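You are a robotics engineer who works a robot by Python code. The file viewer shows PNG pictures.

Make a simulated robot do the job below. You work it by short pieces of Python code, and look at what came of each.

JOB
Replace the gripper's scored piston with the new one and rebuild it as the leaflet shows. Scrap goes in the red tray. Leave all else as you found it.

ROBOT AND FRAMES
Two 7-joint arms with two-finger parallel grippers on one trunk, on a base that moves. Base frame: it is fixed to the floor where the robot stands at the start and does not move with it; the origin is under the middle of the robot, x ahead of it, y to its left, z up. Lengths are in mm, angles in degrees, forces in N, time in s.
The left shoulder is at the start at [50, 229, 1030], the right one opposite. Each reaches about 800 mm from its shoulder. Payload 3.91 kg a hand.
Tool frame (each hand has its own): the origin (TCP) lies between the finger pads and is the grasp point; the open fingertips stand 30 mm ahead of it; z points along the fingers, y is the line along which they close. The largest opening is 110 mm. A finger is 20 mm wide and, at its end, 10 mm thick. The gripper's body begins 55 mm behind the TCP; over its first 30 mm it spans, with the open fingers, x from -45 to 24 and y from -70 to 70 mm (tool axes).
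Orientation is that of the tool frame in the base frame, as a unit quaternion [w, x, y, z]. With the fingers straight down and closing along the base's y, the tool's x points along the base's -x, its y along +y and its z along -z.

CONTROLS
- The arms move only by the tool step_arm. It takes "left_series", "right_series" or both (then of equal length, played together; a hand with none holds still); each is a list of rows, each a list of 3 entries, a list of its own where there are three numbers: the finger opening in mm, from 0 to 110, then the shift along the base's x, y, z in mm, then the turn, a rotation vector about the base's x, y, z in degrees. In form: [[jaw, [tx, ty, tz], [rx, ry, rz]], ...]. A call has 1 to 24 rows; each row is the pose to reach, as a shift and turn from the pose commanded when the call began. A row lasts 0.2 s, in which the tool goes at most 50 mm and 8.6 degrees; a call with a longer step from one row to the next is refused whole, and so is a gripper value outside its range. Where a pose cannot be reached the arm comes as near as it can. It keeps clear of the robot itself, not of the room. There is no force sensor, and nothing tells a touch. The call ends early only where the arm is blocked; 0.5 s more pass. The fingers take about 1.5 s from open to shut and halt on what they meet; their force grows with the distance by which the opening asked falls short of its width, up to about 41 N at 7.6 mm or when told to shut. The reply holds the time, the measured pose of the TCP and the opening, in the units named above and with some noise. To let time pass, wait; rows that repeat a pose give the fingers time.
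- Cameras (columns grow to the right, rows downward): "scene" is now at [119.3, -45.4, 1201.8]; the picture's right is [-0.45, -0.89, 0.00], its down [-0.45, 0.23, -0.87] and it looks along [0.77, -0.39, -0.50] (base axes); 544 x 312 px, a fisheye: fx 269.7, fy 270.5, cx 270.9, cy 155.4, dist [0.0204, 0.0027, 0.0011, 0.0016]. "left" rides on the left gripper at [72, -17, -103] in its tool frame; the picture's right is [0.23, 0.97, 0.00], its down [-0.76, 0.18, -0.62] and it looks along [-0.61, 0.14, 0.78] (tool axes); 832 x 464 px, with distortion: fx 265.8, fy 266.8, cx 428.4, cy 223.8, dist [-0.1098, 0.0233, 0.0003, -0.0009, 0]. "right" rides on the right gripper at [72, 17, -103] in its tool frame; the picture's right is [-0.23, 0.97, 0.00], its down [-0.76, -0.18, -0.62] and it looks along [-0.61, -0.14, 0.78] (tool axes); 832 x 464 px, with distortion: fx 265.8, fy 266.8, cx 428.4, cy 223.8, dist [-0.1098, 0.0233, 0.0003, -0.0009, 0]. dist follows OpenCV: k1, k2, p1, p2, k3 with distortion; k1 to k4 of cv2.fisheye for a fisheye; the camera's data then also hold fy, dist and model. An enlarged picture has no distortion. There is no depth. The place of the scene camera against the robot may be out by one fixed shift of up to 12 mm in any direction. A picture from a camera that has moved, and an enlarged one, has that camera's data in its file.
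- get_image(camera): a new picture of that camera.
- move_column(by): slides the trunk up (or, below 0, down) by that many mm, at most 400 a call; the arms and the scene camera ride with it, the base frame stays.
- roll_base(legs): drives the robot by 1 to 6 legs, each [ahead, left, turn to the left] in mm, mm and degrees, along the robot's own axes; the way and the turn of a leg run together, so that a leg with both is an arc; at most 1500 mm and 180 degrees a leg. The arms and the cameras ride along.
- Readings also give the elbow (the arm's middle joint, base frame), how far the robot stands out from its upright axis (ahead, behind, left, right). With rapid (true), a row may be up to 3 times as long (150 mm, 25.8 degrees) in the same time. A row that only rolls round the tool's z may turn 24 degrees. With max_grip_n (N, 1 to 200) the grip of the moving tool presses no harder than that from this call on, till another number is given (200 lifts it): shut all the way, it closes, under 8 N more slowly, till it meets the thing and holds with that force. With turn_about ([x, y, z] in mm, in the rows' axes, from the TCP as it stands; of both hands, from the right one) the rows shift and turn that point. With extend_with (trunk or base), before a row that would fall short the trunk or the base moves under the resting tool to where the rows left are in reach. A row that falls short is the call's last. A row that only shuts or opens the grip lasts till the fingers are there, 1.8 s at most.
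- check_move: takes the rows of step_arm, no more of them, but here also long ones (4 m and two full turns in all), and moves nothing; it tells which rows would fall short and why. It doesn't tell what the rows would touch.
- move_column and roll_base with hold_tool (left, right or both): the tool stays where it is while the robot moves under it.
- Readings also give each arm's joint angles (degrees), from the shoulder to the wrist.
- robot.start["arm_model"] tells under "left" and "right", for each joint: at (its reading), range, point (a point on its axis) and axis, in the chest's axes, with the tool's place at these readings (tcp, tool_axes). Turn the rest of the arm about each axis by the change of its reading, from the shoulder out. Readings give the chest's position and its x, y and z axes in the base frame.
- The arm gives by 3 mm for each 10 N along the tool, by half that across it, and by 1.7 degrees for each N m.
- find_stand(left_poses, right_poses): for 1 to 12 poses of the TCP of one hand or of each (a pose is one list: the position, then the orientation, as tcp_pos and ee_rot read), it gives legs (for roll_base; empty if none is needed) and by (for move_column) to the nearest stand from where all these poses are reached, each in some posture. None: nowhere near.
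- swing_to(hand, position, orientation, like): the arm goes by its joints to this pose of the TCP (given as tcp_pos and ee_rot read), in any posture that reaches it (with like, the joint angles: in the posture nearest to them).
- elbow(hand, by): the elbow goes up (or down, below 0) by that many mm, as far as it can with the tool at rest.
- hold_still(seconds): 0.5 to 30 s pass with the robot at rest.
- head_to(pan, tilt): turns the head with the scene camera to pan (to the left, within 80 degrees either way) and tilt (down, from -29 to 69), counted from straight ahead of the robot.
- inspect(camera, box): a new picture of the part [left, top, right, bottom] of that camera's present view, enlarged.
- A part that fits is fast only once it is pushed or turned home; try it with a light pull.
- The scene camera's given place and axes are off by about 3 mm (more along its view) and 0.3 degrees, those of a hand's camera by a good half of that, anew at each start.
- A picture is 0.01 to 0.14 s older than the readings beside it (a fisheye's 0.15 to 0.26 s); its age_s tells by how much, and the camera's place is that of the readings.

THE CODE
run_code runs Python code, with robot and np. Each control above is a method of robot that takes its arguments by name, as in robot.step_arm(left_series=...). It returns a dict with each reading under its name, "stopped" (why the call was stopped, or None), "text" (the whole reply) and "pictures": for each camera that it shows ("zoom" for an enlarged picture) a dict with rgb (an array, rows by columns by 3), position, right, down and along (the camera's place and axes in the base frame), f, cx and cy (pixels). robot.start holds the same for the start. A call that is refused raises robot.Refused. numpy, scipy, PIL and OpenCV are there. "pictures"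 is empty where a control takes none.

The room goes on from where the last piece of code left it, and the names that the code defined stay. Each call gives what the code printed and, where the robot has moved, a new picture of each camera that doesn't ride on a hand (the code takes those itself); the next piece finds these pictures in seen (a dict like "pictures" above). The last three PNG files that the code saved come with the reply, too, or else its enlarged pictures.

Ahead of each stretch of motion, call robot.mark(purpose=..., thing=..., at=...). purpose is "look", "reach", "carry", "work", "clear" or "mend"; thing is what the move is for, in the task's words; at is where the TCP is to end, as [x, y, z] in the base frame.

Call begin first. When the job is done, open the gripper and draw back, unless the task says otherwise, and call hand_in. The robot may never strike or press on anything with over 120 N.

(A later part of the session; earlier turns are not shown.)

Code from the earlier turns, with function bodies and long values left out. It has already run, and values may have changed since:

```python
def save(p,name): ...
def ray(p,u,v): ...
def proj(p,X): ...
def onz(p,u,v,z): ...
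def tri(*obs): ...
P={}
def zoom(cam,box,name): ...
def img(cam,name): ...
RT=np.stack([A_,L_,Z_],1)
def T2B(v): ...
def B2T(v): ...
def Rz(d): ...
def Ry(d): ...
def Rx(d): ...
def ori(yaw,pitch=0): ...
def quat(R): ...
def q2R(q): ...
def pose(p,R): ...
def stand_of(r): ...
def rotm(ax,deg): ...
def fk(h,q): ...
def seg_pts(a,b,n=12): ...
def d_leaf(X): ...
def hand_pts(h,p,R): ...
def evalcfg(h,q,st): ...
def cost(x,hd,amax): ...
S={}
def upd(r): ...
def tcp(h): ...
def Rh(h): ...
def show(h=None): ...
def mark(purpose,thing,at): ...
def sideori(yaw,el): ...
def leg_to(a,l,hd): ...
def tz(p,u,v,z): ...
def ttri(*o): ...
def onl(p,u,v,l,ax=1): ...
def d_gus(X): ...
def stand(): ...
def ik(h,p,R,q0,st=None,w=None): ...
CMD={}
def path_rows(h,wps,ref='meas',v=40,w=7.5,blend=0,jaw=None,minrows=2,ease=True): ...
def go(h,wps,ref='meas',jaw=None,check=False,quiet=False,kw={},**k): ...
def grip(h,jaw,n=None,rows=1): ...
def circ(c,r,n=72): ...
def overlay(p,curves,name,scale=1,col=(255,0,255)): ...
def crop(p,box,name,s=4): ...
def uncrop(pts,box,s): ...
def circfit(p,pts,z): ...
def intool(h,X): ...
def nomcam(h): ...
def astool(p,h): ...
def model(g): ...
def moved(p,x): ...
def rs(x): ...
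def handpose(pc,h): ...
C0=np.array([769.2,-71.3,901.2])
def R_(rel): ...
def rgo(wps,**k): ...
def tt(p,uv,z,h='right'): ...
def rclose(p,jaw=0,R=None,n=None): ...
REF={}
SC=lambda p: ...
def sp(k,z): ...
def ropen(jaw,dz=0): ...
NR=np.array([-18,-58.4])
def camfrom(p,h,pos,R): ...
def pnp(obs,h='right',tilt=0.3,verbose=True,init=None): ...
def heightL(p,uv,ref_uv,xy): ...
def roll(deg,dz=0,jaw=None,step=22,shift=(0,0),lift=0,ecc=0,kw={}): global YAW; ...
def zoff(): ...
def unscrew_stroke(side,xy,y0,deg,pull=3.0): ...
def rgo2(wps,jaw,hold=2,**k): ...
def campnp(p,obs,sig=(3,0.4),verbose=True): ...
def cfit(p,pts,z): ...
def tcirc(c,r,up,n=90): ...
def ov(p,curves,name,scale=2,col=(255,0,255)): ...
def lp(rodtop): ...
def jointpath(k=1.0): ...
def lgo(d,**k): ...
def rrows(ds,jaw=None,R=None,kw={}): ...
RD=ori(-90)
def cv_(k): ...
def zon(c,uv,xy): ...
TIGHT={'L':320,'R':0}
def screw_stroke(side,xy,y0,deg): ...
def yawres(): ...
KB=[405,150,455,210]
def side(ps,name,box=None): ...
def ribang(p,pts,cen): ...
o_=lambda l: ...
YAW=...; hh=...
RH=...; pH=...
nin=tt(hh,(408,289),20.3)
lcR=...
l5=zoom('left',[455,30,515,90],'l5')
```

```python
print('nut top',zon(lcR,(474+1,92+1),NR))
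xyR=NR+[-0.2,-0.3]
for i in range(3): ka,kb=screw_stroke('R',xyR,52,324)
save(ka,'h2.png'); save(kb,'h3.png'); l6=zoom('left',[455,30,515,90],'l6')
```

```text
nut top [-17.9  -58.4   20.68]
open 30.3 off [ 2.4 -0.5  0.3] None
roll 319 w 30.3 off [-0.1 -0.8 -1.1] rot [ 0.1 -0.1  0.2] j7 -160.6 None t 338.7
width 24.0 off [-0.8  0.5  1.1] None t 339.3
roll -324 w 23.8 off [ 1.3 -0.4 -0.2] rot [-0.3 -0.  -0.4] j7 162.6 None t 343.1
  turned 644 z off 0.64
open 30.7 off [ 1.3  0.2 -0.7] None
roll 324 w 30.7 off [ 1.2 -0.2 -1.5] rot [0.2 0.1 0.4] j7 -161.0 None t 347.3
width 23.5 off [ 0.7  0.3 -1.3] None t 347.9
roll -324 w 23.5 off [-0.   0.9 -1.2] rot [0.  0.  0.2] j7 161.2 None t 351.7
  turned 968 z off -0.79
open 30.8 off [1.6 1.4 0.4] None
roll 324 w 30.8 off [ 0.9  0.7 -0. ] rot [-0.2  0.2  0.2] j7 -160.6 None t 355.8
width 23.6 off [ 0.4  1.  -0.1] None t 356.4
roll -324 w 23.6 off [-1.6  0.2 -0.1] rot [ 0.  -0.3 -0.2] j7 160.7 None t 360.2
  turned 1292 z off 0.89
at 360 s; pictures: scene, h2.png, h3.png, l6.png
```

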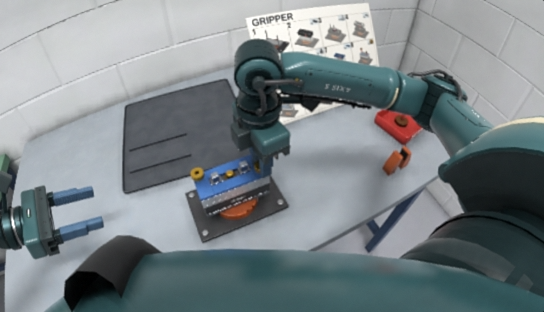

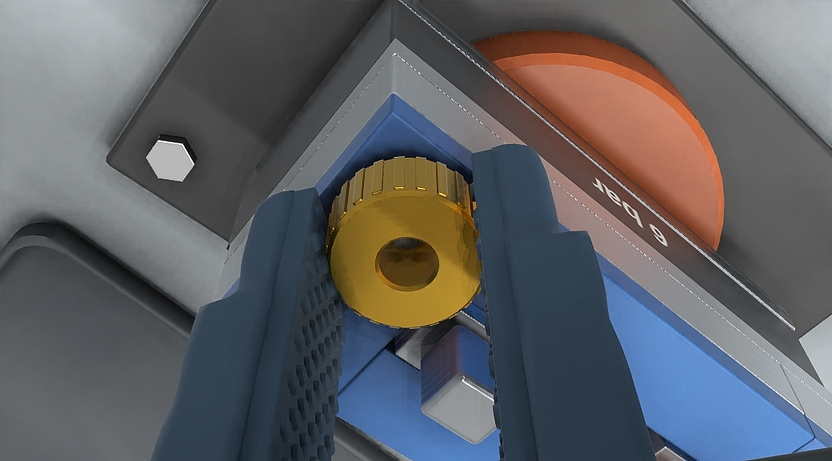

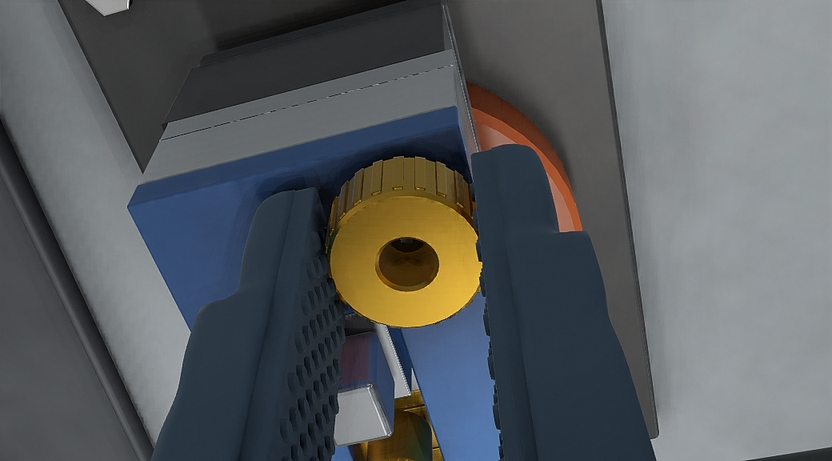

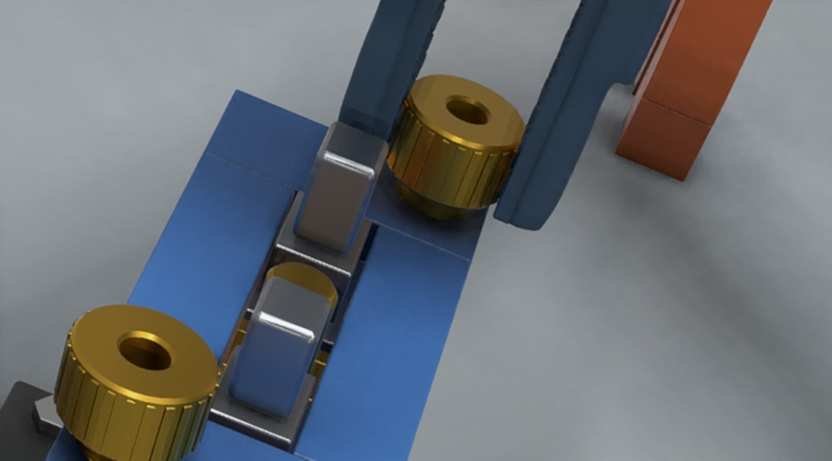

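```python
print('nut top',zon(lcR,(467+1,109+0),NR)); show('right')
ka,kb=screw_stroke('R',xyR,52,228); print('yaw lag',yawres())
k0=zoom('right',KB,'k0')
roll(-8,step=5); print('yaw lag',yawres())
k1=zoom('right',KB,'k1'); side([k0,k1],'c1',(180,0,650,461)); l6=zoom('left',[455,30,515,90],'l6'); show('right')
```

```text
nut top [-17.78 -58.4   17.72]
right tcp [ 748.4 -129.8  939.2] z [0.004, 0.002, -1.0] y [-0.999, 0.039, -0.004] w 23.6 q [61.8, 41.7, -67.3, 117.4, -107.4, 101.9, 160.7] elb [ 626. -396. 1073.]
t 360.2 stop None base [366.8  28.2] -1.4 chest z 1181.1
open 30.7 off [ 2.2  0.1 -1.7] None
roll 324 w 30.7 off [ 0.9  1.7 -1.8] rot [0.2 0.1 0.2] j7 -160.9 None t 364.4
width 23.3 off [ 1.   1.5 -1.8] None t 364.9
roll -228 w 23.7 off [ 1.3  1.5 -1. ] rot [ 0.2 -0.3  0.9] j7 64.5 None t 367.7
  turned 1520 z off -0.75
yaw lag 1.04
roll -8 w 23.7 off [ 0.4  1.5 -1. ] rot [ 0.2 -0.1  0.7] j7 72.7 None t 368.5
yaw lag 0.73
right tcp [ 750.4 -128.5  937.7] z [-0.001, 0.004, -1.0] y [-0.058, -0.998, -0.004] w 23.7 q [65.4, 42.7, -71.8, 117.4, -105.5, 98.7, 72.7] elb [ 627. -403. 1088.]
t 368.5 stop None base [366.8  28.2] -1.4 chest z 1181.5
at 368 s; pictures: scene, k1.png, c1.png, l6.png
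```

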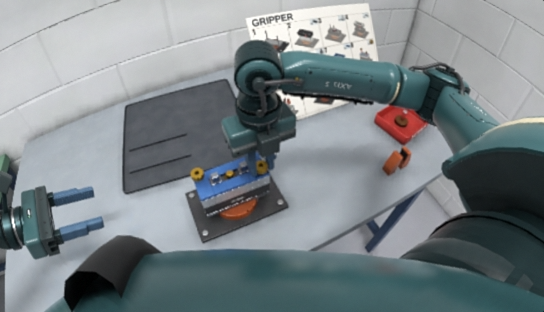

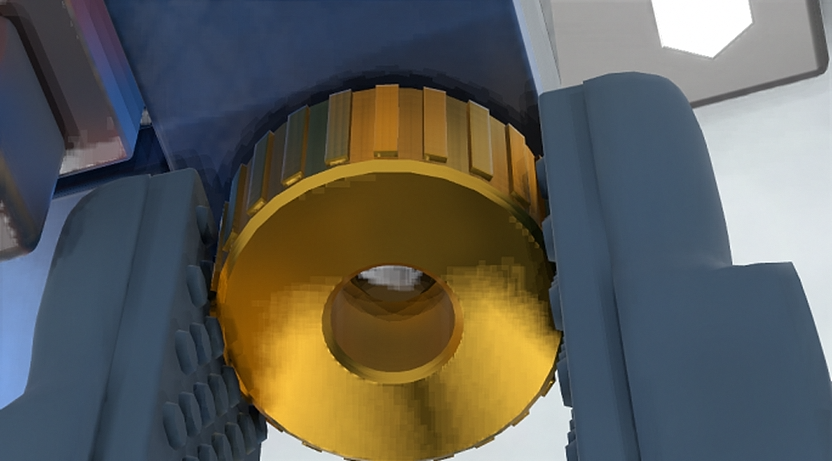

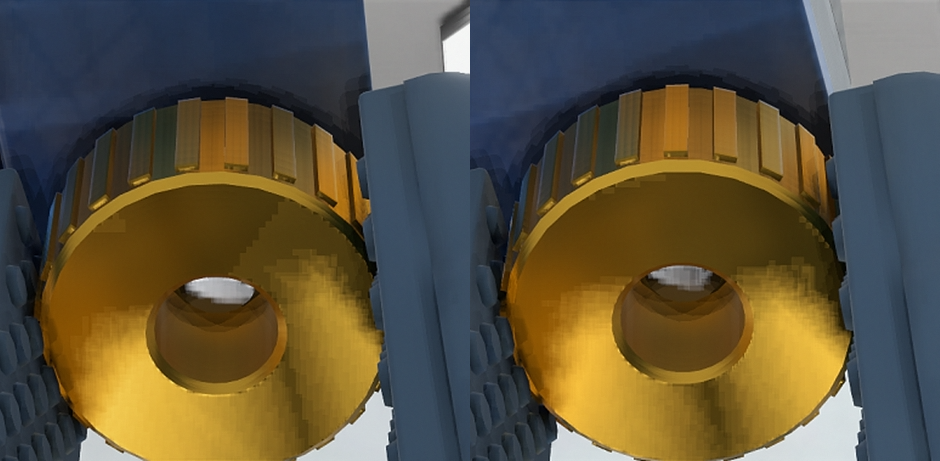

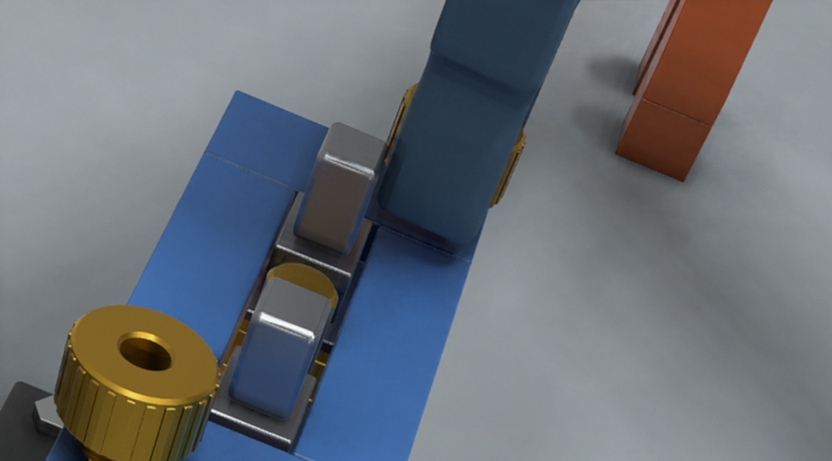

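```python
mark('clear','right knurled nut',CMD['right'][0]+[0,0,25])
ropen(30.5)
mark('reach','left finger of the gripper',sp('finL',-51))
p0=CMD['right'][0]
rgo2([(p0+[0,0,26],ori(YAW),16),(R_([-55,-200,66]),ori(-128)),(R_([-89,-355,25]),ori(-93)),(sp('finL',0)+[-0.5,0,0],RD,28),(sp('finL',-51)+[-0.5,0,0],RD,15)],jaw=42,hold=2,v=42)
YAW=-90
FB=[330,60,530,270]
hh=zoom('right',FB,'h4'); l6=zoom('left',[420,35,510,115],'l6'); s2=zoom('scene',[185,140,280,225],'s2')
```

```text
open 30.6 off [ 1.1 -0.3 -0.1] None
right tcp [ 677.6 -449.4  849.3] z [-0.005, 0.003, -1.0] y [1.0, -0.006, -0.005] w 41.7 q [48.0, 91.0, -75.7, 107.4, -98.0, 63.7, -72.6] elb [ 419. -512. 1180.]
t 373.4 stop None base [366.8  28.2] -1.4 chest z 1181.5
  rows 20 off [-0.1 -0.1 -0.9]
at 373 s; pictures: scene, h4.png, l6.png, s2.png
```

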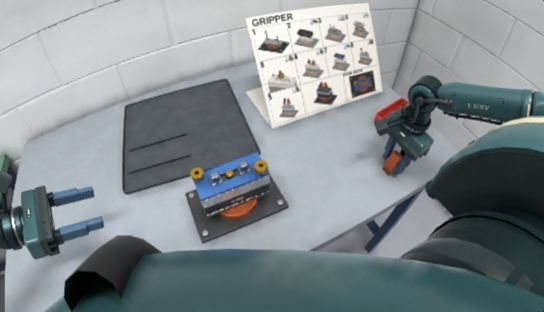

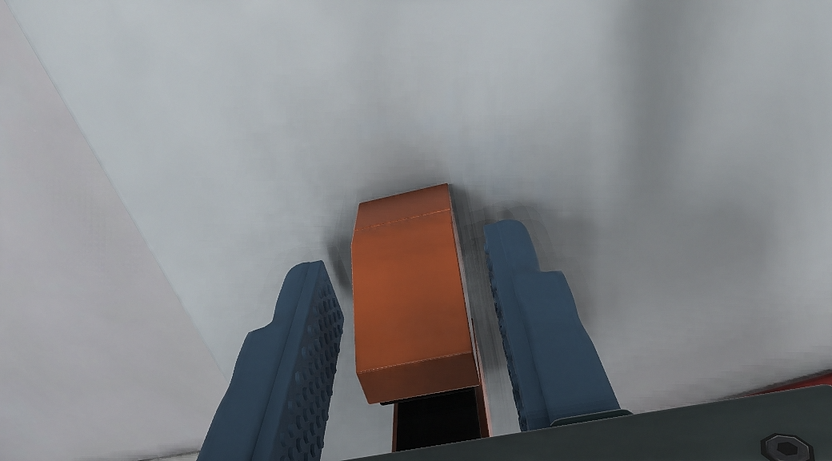

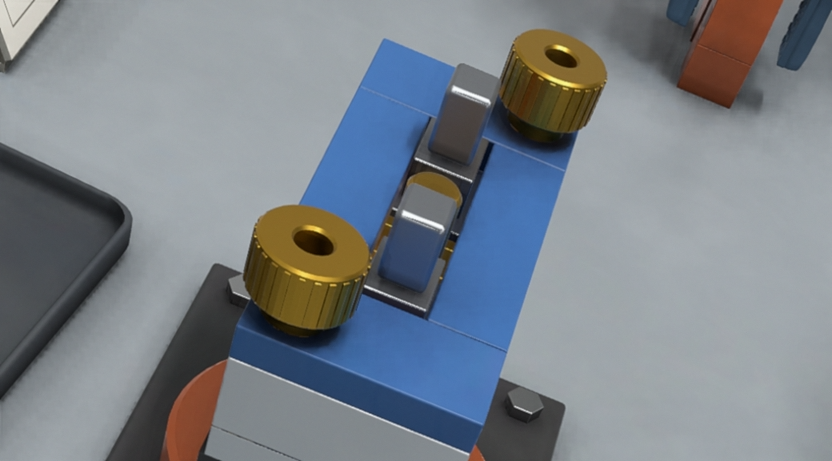

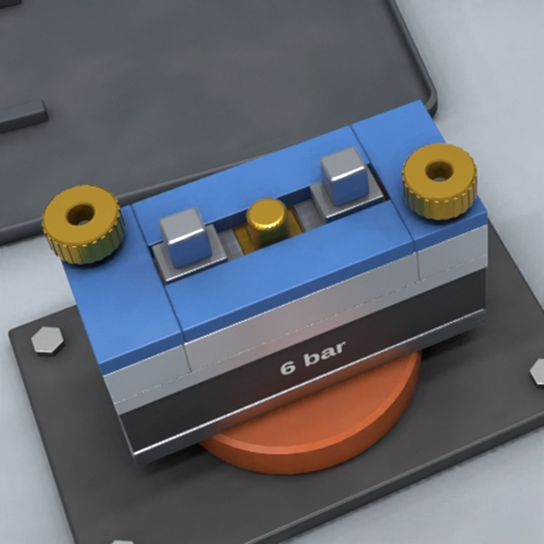

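```python
rclose(CMD['right'][0]+[0.9,0,0.3])
fg=zoom('right',FB,'h2')
if 24<S['right_width']<27:
    mark('carry','left finger of the gripper',R_([-1,25.5,73]))
    rgo([(sp('finL',-22),RD,16),(R_([-86,-355,35]),RD),(R_([-40,-130,98]),RD),(R_([-4,14,98]),RD),(R_([-1.2,25.3,90]),RD,16),(R_([-1.2,25.3,73]),RD,9)],v=42)
    hh=zoom('right',FB,'h4'); l5=zoom('left',[430,35,500,105],'l5'); s2=zoom('scene',[190,145,240,195],'s2')
```

```text
width 25.2 off [-0.5 -1.4  0.4] None t 374.4
right tcp [765.4 -45.5 973.3] z [-0.003, 0.002, -1.0] y [1.0, -0.001, -0.003] w 25.2 q [79.4, 28.0, -80.8, 108.5, -97.4, 96.8, -11.9] elb [ 687. -335. 1129.]
t 378.2 stop None base [366.8  28.2] -1.4 chest z 1179.2
  rows 17 off target [-1.6  0.5 -0.9] rot [ 0.2  0.1 -0.1]
at 378 s; pictures: scene, h4.png, l5.png, s2.png
```

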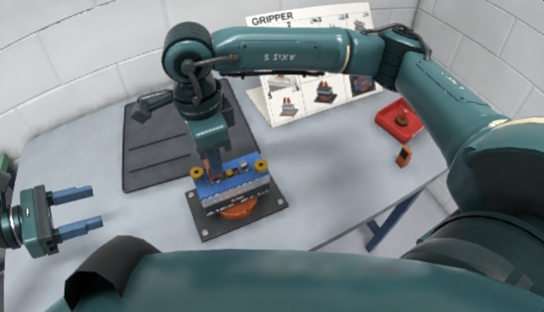

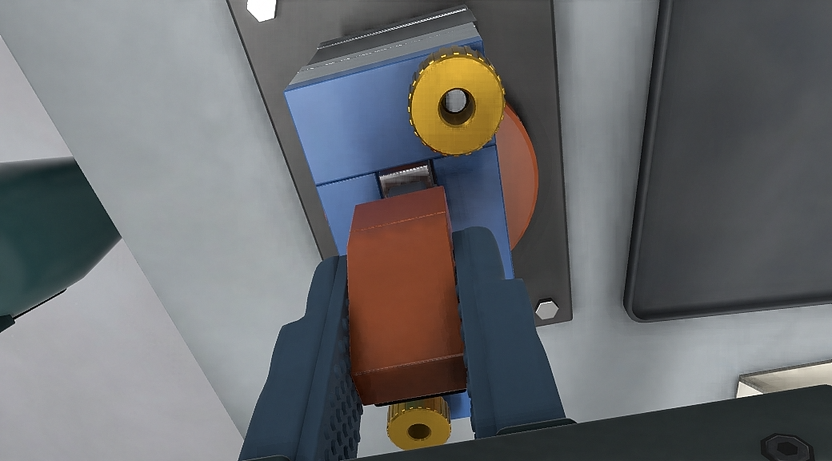

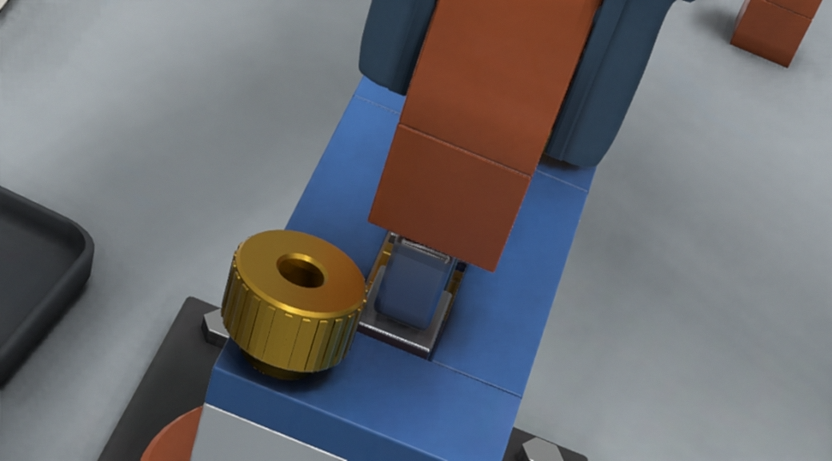

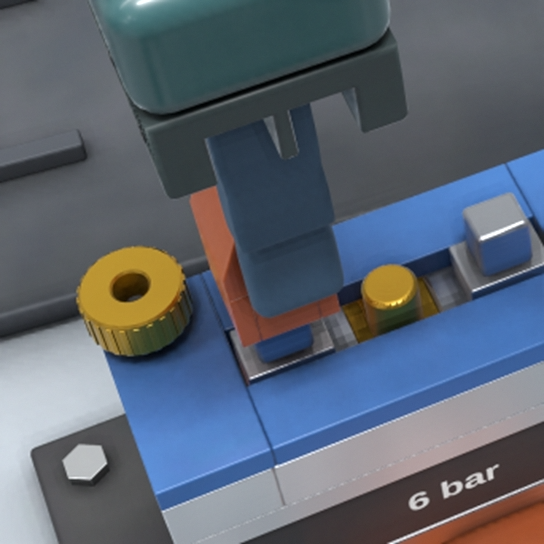

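```python
pH,RH=pnp([(hh,'boltBR',547,309),(hh,'nutL',457,107),(hh,'studL',456,100),(hh,'nutR',418,431),(hh,cv_('covFL'),284,94),(hh,cv_('cseamFL'),316,185)],tilt=0.15)
hz=zoom('right',[400,115,450,165],'hz')
p_=REF['finL_up']; crop(p_,(340,120,480,230),'c1',6)
```

```text
hand [-2.37 25.79 71.57] minus cmd [-1.17  0.49 -1.43] rot [-0.01  0.05  0.18] res [-1.0, 0.4, -0.2, 0.8, -0.9, 0.7, 2.1, 0.3, 0.1, -1.8, 0.1, -0.3]
at 378 s; pictures: hz.png, c1.png
```

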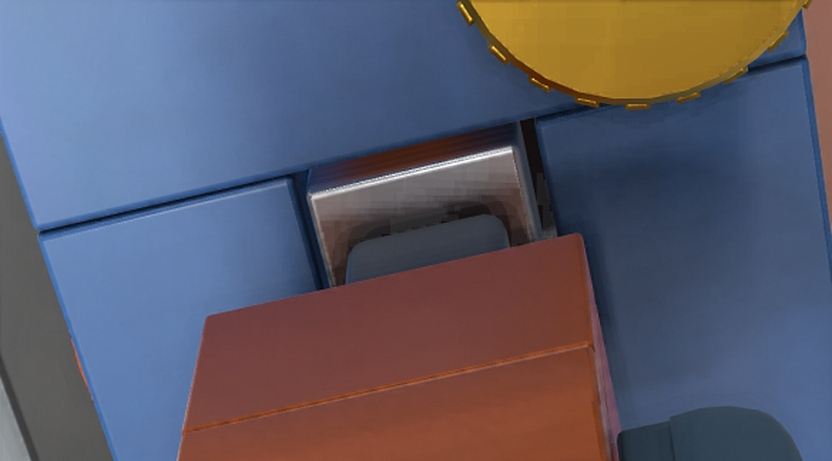

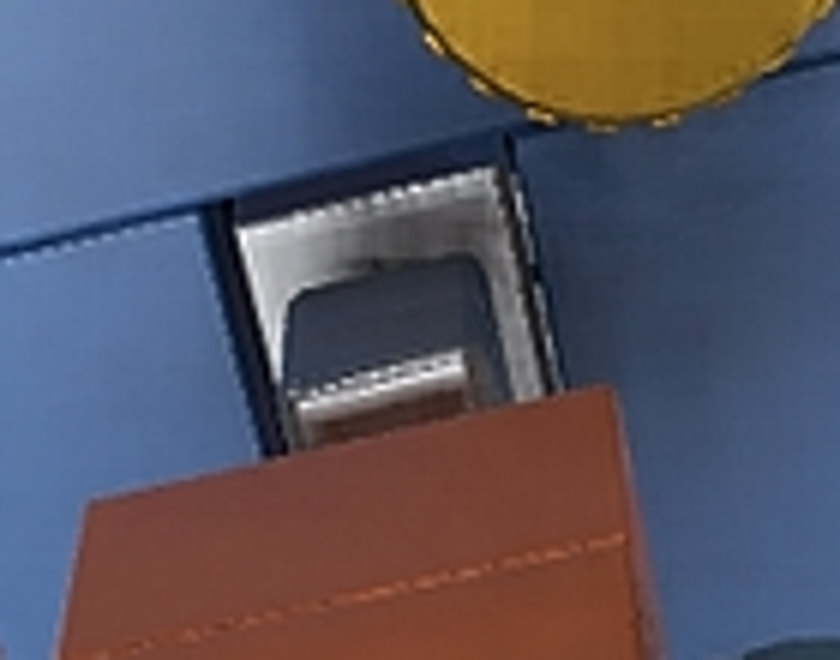

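```python
sh=np.array([tt(REF['pocket'],uv,53.9) for uv in [(316,27),(396,2),(350,145),(420,127)]]); print('shoulder',sh[:,:2].round(2).tolist(),'tenon',np.mean([tt(REF['pocket'],uv,40.4) for uv in [(326,63),(381,47),(345,137),(396,121)]],0))
for zb in (48.5,49.5,50.5):
    print(zb,'foot',[tt(hz,uv,zb)[:2].round(2).tolist() for uv in [(207,317),(582,233)]],'seam',[tt(hz,uv,zb-14)[:2].round(2).tolist() for uv in [(181,432),(594,343)]])
print('shoulder now',[tt(hz,uv,pH[2]-3)[:2].round(2).tolist() for uv in [(308,196),(514,145)]],'tenon foot',[tt(hz,uv,pH[2]-3)[:2].round(2).tolist() for uv in [(347,250),(508,212)]])
p_=REF['finL_up']; print('then shoulder',[tt(p_,uv,90.5)[:2].round(2).tolist() for uv in [(379.2,157.9),(422.4,147.9)]],'foot',[tt(p_,uv,49.5)[:2].round(2).tolist() for uv in [(354.6,203),(441.6,183.7)]])
```

```text
shoulder [[68.33, -7.82], [68.55, 8.5], [46.74, -7.86], [46.64, 7.7]] tenon [57.01 -0.66 40.4 ]
48.5 foot [[15.25, -12.28], [15.11, 13.18]] seam [[13.81, -13.26], [13.62, 12.99]]
49.5 foot [[14.86, -12.48], [14.72, 13.15]] seam [[13.37, -13.48], [13.18, 12.95]]
50.5 foot [[14.48, -12.68], [14.34, 13.12]] seam [[12.94, -13.71], [12.75, 12.92]]
shoulder now [[14.69, -6.4], [14.86, 9.04]] tenon foot [[10.12, -4.66], [10.17, 7.57]]
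then shoulder [[13.54, -7.74], [13.41, 7.45]] foot [[15.58, -12.52], [15.37, 12.75]]
at 378 s; pictures: none, as the robot has not moved
```

```python
mark('work','left finger of the gripper',CMD['right'][0]+[0.7,1.1,-25])
rrows([[0.5,0.8,-1.5],[0.65,1.1,-3],[0.65,1.1,-3.6]])
hz=zoom('right',[400,115,450,165],'hz'); hh=zoom('right',FB,'h4')
```

```text
off [ 0.3  0.3 -0.1] zoff 0.1 w 25.2 None
at 379 s; pictures: scene, hz.png, h4.png
```

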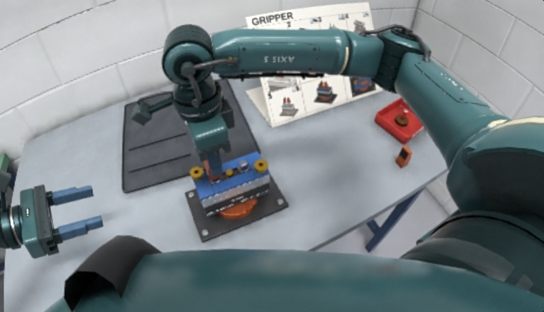

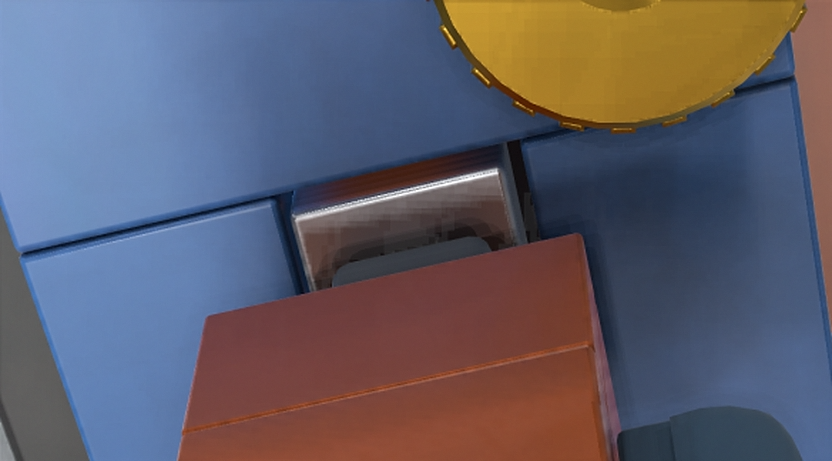

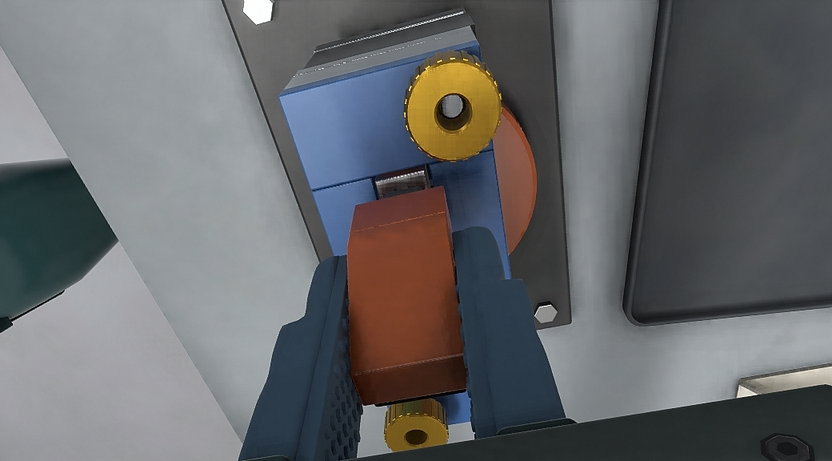

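```python
pH,RH=pnp([(hh,'boltBR',546,312),(hh,'nutL',453,112),(hh,'studL',452,105),(hh,'nutR',415,437),(hh,cv_('covFL'),279,96),(hh,cv_('cseamFL'),311,190)],tilt=0.15)
print('shoulder now',[tt(hz,uv,pH[2]-3)[:2].round(2).tolist() for uv in [(293,218),(499,167)]],'foot (14.8, 0.33)')
```

```text
hand [-1.08 25.92 68.66] minus cmd [-0.53 -0.48 -0.74] rot [-0.04  0.1   0.27] res [-1.3, 0.8, 0.1, 0.4, -0.4, 0.0, 1.8, 0.1, -0.5, -0.1, 0.3, -0.9]
shoulder now [[14.38, -7.47], [14.57, 7.82]] foot (14.8, 0.33)
at 379 s; pictures: none, as the robot has not moved
```

```python
rrows([[0,0.5,-1],[0,0.6,-2.5],[0,0.6,-4.5],[0,0.6,-7]])
zo=zoff(); hz=zoom('right',[400,115,450,165],'hz')
if zo<1.8:
    rrows([[0,0,-3],[0,0,-6],[0,0,-9],[0,0,-12],[0,0,-14.5],[0,0,-16]])
hh=zoom('right',FB,'h4'); l5=zoom('left',[430,35,500,105],'l5'); s2=zoom('scene',[190,145,240,195],'s2')
```

```text
off [ 1.7  0.1 -0.4] zoff 0.1 w 25.2 None
off [ 0.9 -1.1  7.2] zoff 7.6 w 25.2 None
at 381 s; pictures: scene, h4.png, l5.png, s2.png
```

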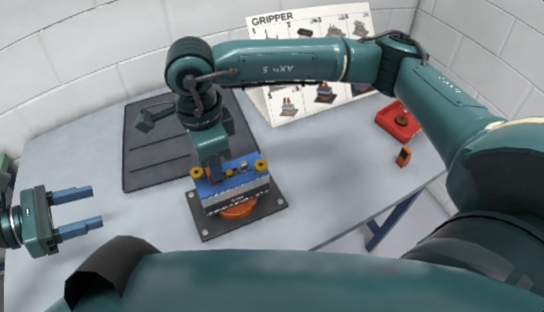

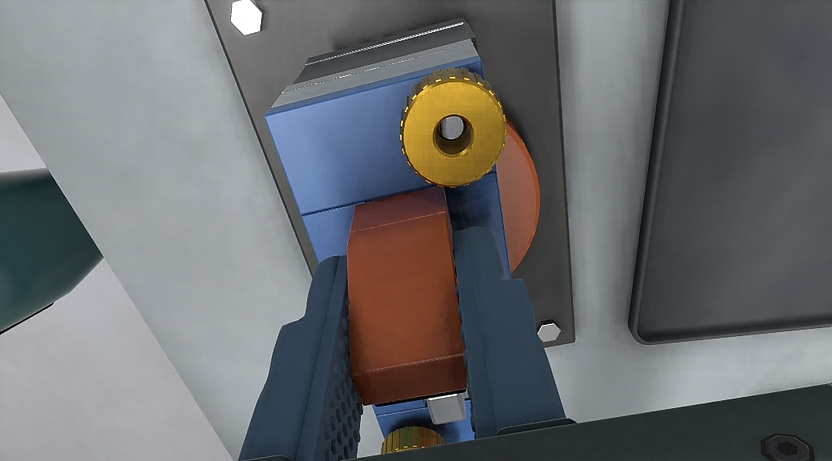

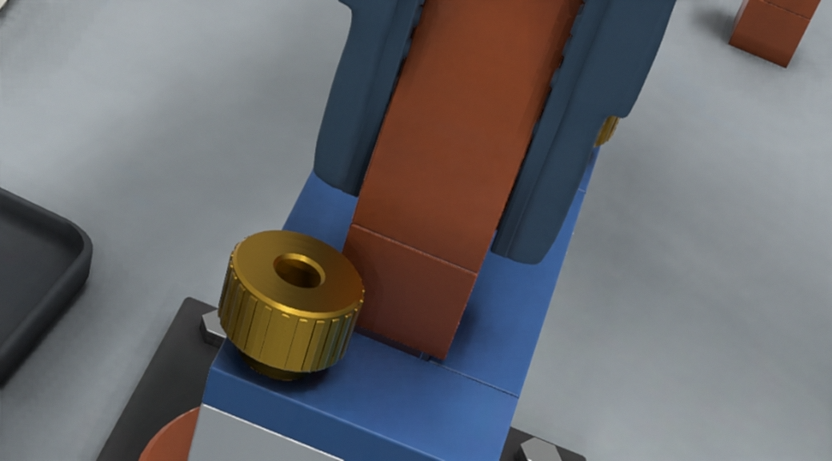

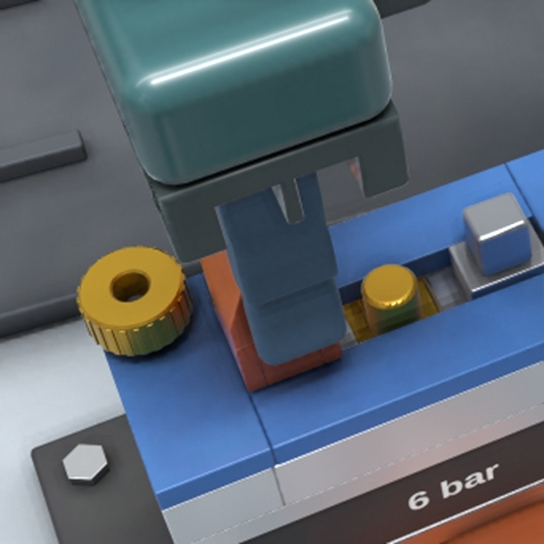

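```python
pS,RS=pnp([(hh,'boltBR',549,331),(hh,'boltFL',246,17),(hh,'nutL',453,135),(hh,'studL',452,127)],tilt=0.15)
p_=REF['finL_seated']; pnp([(p_,'boltFL',244,16),(p_,'nutL',450,135),(p_,'studL',449,127),(p_,'boltBR',546,330)],tilt=0.15,init=(np.array([1.4,28,54]),RT.T@RD))
LK=[440,60,490,105]; m0=zoom('left',LK,'m0')
rrows([[0,0,4],[0,0,7.4],[0,0,9],[0,0,10]])
m1=zoom('left',LK,'m1'); side([m0,m1],'c1',(200,0,650,461)); hh=zoom('right',FB,'h4')
```

```text
hand [-0.2  26.68 52.03] minus cmd [ 0.35 -0.32  5.63] rot [-0.02  0.02  0.11] res [0.0, 0.2, -0.1, 0.1, 0.4, 0.4, -0.3, -0.5]
hand [ 0.64 26.74 53.  ] minus cmd [-0.76 -1.26 -1.  ] rot [-0.1  -0.02  0.34] res [0.3, 0.3, 0.2, 0.2, -0.4, -0.6, 0.0, 0.5]
off [ 1.7  0.3 -0.4] zoff -1.1 w 25.2 None
at 382 s; pictures: scene, m1.png, c1.png, h4.png
```

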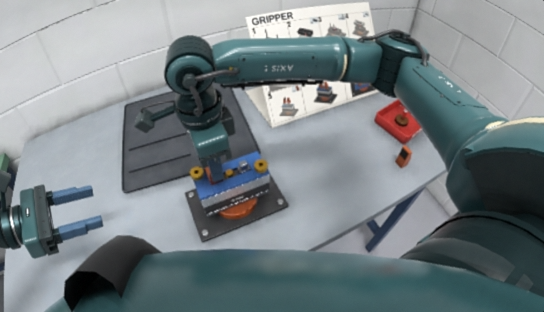

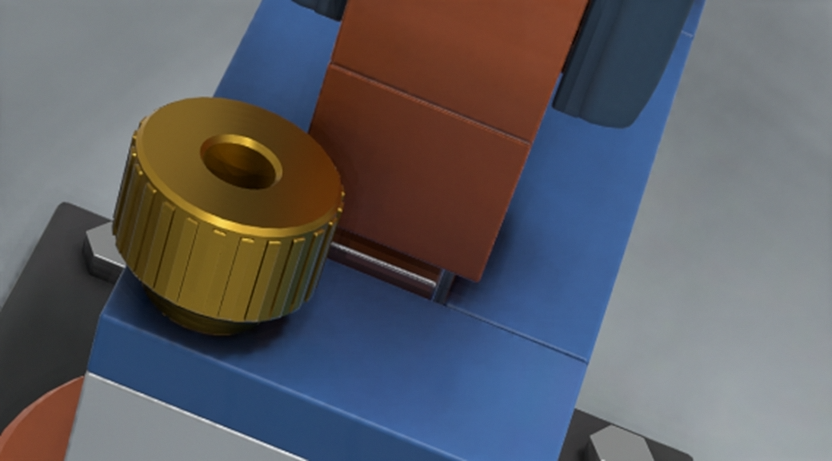

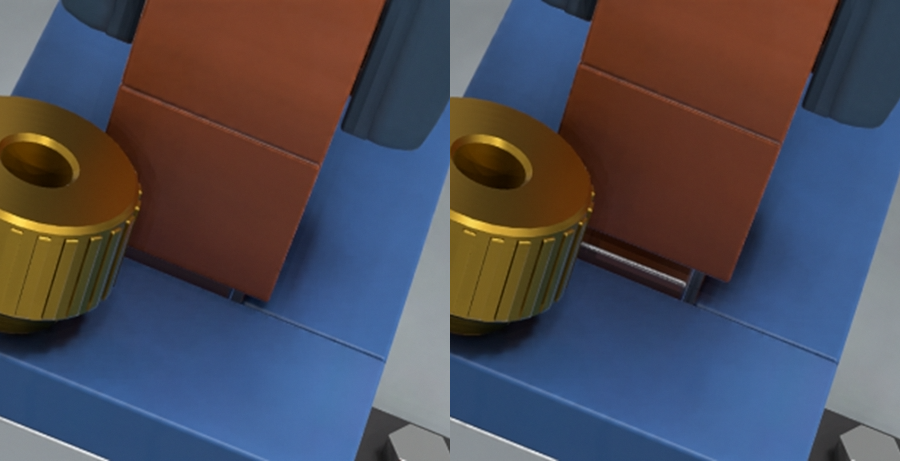

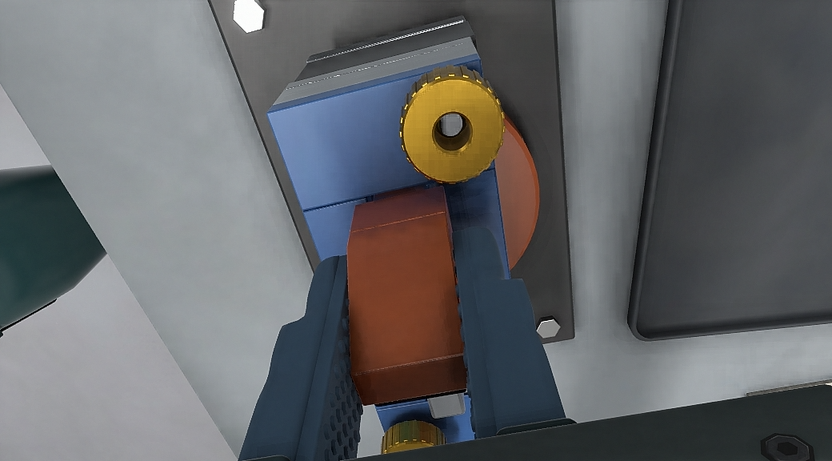

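```python
zfree=CMD['right'][0][2]-2.6     # commanded height at which the finger just sits on the shoulder
mark('work','left finger of the gripper',[*CMD['right'][0][:2],zfree])
rrows([[0,0,3],[0,0,8],[0,0,13],[0,0,14.5]])
z1=zoom('right',[400,115,450,165],'hz')
print('shoulder now',)
```

```text
off [1.8 0.6 0.4] zoff 0.4 w 25.2 None
shoulder now
at 384 s; pictures: scene, hz.png
```

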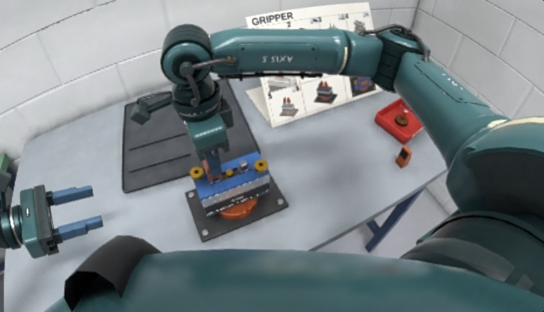

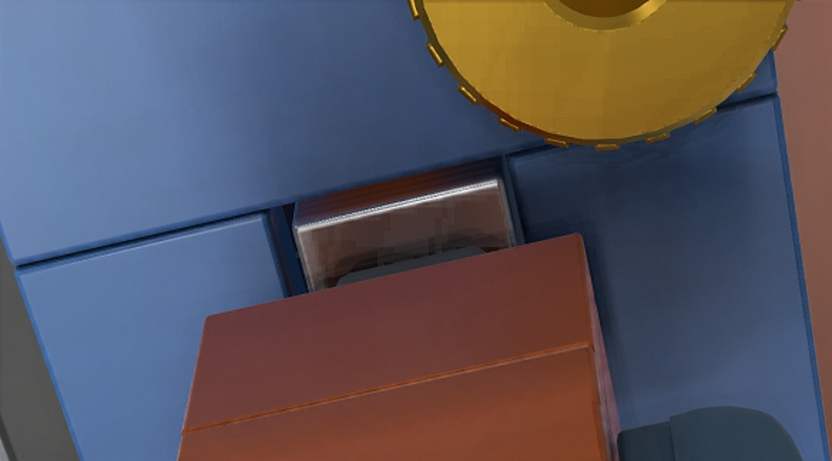

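```python
import inspect as _i
LK=[440,60,490,105]; FB=[330,60,530,270]
p0=CMD['right'][0].copy()
mark('work','left orange finger',np.array([p0[0],p0[1],zfree-12]))
d=zfree-p0[2]
rrows([[0,0,-4],[0,0,-7]])
```

```text
off [ 0.2 -0.8  0.8] zoff 0.2 w 25.2 None
at 384 s; pictures: scene
```

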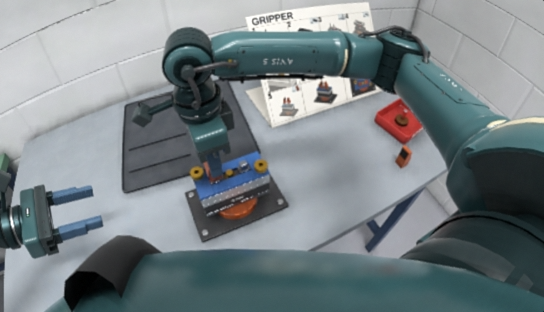

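```python
d=zfree-CMD['right'][0][2]
rrows([[0,0,d*0.5],[0,0,d],[0,0,d-4],[0,0,d-8],[0,0,d-12],[0,0,d-12]])
a1=zoom('left',LK,'a1'); b1=zoom('right',FB,'b1')
print(zoff())
```

```text
off [ 0.1 -2.2 12.2] zoff 12.1 w 25.2 None
12.050000000000068
at 386 s; pictures: scene, a1.png, b1.png
```

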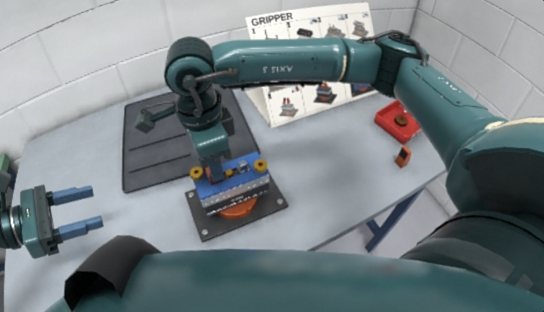

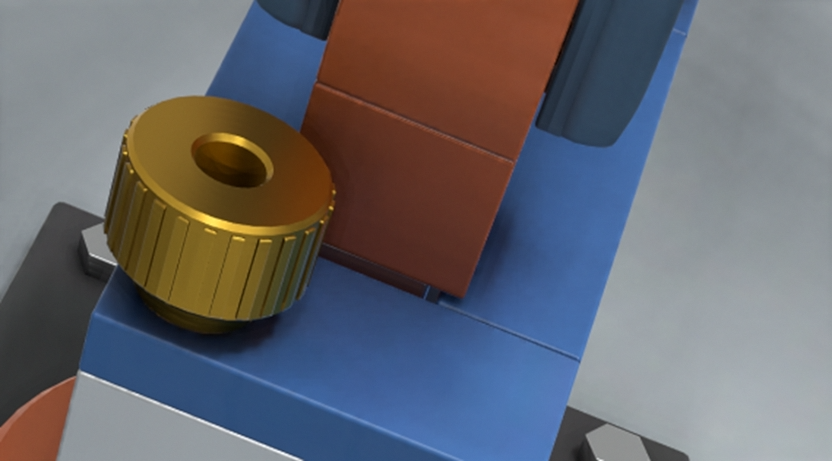

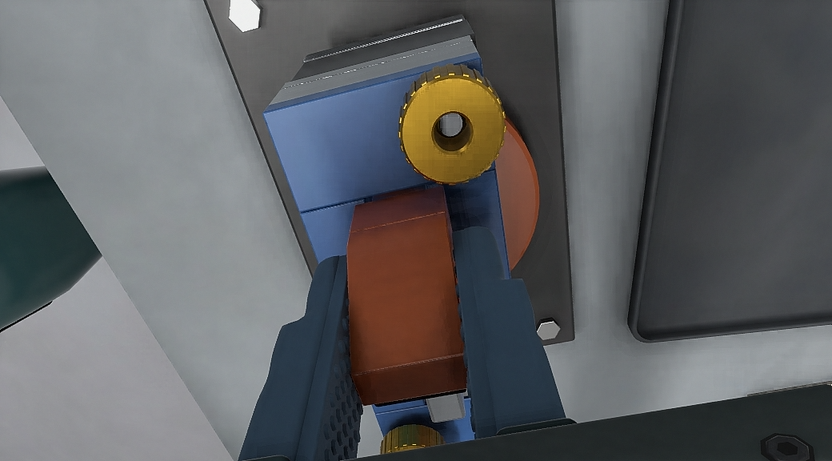

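```python
mark('work','left orange finger',np.array([p0[0],p0[1],zfree+1.5]))
rrows([[0,0,6],[0,0,11],[0,0,13.5]])
a2=zoom('left',LK,'a2'); b2=zoom('right',FB,'b2')
print([round(zoff(),1) for i in range(4)])
```

```text
off [ 1.7 -0.4 -0.7] zoff 0.2 w 25.2 None
[np.float64(0.2), np.float64(0.2), np.float64(0.2), np.float64(0.2)]
at 387 s; pictures: scene, a2.png, b2.png
```

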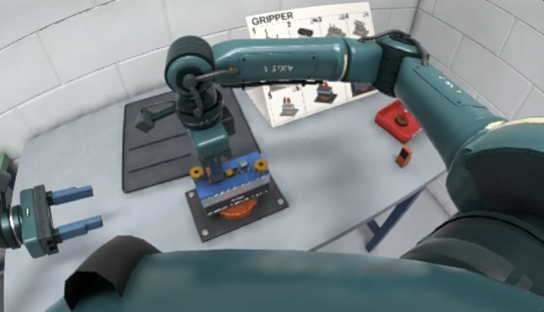

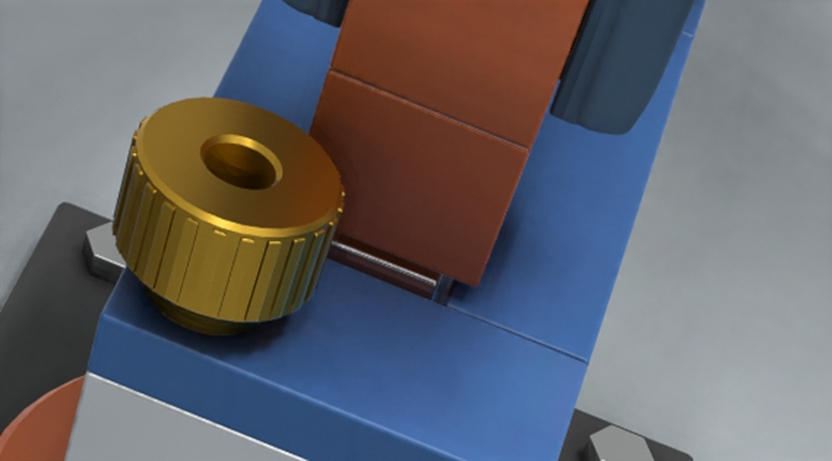

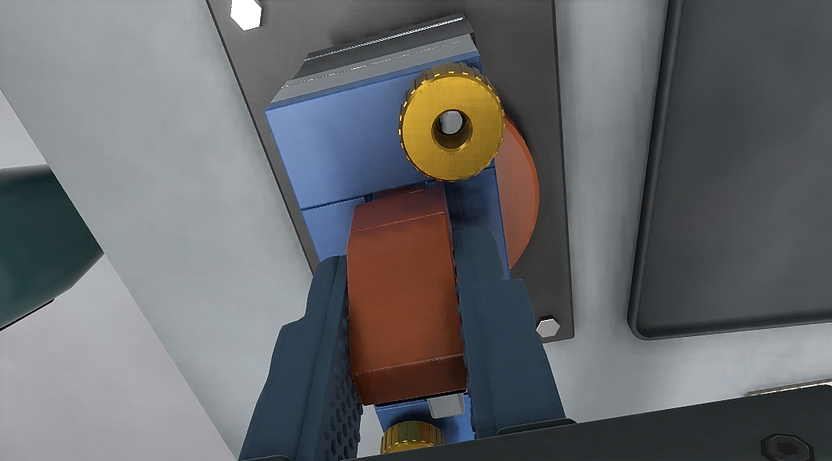

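```python
print(list(REF.keys())); print(len(P), list(P.keys()))
import os
print(sorted(os.listdir('.'),key=lambda f:os.path.getmtime(f))[:400])
```

```text
['finR_seated', 'finR_up', 'finR_up_s', 'finR_down', 'finR_rel', 'finL_open', 'finL_seated', 'finL_up', 'finL_up_s', 'finL_down', 'finL_rel', 'nutR_down', 'nutR_rel', 'nutL_down', 'nutL_rel', 'cover_open', 'cover_seated', 'cover_seated_l', 'cover_up', 'cover_up_l', 'cover_up_s', 'cover_down', 'cover_rel', 'pocket', 'pocket_s', 'pocket_l', 'slideR_seated', 'slideR_up', 'slideR_up_s', 'slideR_up_l', 'slideR_down', 'slideR_rel', 'slideL_open', 'slideL_seated', 'slideL_up', 'slideL_down', 'slideL_rel', 'wedge_open', 'wedge_open_pose', 'wedge_z', 'wedge_l', 'wedge_s', 'wedge_seated', 'wedge_seated_l', 'wedge_up14', 'wedge_down', 'wedge_rel', 'hous_open', 'hous_open_pose', 'rod_r', 'rod_l', 'rod_s', 'hous_seated', 'hous_up', 'hous_up_l', 'hous_up_s', 'hous_down', 'hous_rel', 'old_r', 'old_l', 'old_s', 'old_pose', 'rod2', 'slides_in']
49 ['s0', 'l0', 'sc0', 'l1', 'r1', 's1', 's2', 'l2', 'l3', 's3', 'l4', 'l5', 'l6', 'l7', 's4', 'l8', 'l9', 'g1', 'g2', 'r3', 'f1', 'f2', 'f3', 'ms', 'mr', 'ml', 'h1', 't1', 't2', 'h2', 'sc', 'h3', 'h2_0', 'h2_1', 'h4', 'g3', 'hl', 'hz', 'z1', 'hz2', 'k0', 'm0', 'k1', 'm1', 'k2', 'a1', 'b1', 'a2', 'b2']
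['now.json', 'printed.txt', 'c.png', 'a.png', 'b.png', 's0.png', 'l0.png', 'sc0.png', 'l1.png', 'r1.png', 's1.png', 'l4.png', 'l7.png', 's4.png', 'l9.png', 'l8.png', 'l9b.png', 'g1.png', 'g2.png', 'f1.png', 'f2.png', 'f3.png', 'ms.png', 'mr.png', 'ml.png', 'r3.png', 'h1.png', 't1.png', 't2.png', 'sc.png', 'h2_0.png', 'h2_1.png', 'l2.png', 'g3.png', 'hl.png', 'l3.png', 'z1.png', 's3.png', 'hz2.png', 'c2.png', 'k2.png', 'h3.png', 'k0.png', 'k1.png', 'l6.png', 'h2.png', 'l5.png', 's2.png', 'm0.png', 'm1.png', 'c1.png', 'h4.png', 'hz.png', 'a1.png', 'b1.png', 'a2.png', 'b2.png', '.new', '.shown', '.mark', 'pics', '.link']
at 387 s; pictures: none, as the robot has not moved
```

```python
from PIL import Image
for k in ['finL_open','finL_seated','finL_up','finR_seated','finR_up']:
    p=REF[k]; print(k,type(p), p['rgb'].shape if isinstance(p,dict) else None, (B2T(np.array(p['position']))-C0).round(1) if isinstance(p,dict) else None, p.get('f'))
print((B2T(np.array(b1['position']))-C0).round(1),(B2T(np.array(b2['position']))-C0).round(1), b1['f'])
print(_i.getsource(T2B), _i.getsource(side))
Image.fromarray(REF['finL_seated']['rgb']).save('c1.png'); Image.fromarray(REF['finL_up']['rgb']).save('c2.png')
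print(open('printed.txt').read()[:500]); print(len(os.listdir('pics')))
```

```text
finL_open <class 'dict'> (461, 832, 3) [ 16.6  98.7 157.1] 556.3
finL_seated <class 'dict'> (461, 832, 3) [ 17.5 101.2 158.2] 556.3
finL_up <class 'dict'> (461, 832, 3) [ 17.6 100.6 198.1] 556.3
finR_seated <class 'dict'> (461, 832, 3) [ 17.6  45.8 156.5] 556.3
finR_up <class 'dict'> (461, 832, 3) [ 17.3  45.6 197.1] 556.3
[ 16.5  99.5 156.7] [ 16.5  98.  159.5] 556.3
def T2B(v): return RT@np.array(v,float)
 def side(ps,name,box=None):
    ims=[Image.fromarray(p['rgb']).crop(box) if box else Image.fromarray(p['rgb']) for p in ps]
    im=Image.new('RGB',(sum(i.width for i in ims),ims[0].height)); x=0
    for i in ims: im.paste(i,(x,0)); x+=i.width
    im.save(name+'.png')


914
at 387 s; pictures: c1.png, c2.png
```

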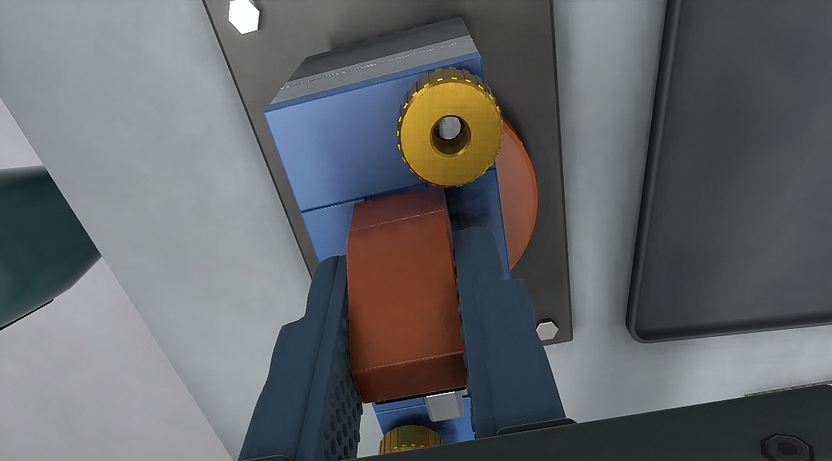

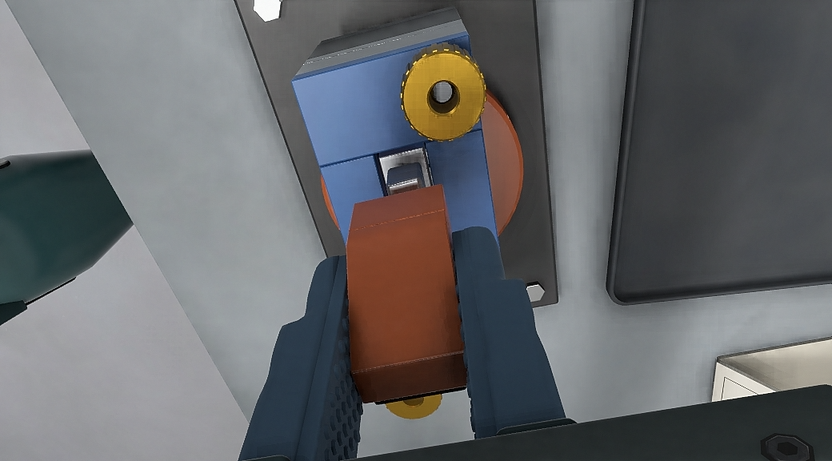

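```python
ks=['s0','l0','sc0','l1','r1','s1','l4','l7','s4','l9','l8','g1','g2']
W=416;H=232
im=Image.new('RGB',(W*4,H*4))
for i,k in enumerate(ks):
    im.paste(Image.open(k+'.png').convert('RGB').resize((W,H)),((i%4)*W,(i//4)*H))
for j,k in enumerate(['a','b','c']):
    i=13+j; im.paste(Image.open(k+'.png').convert('RGB').resize((W,H)),((i%4)*W,(i//4)*H))
im.save('sheet.png')
```

```text
at 387 s; pictures: sheet.png
```

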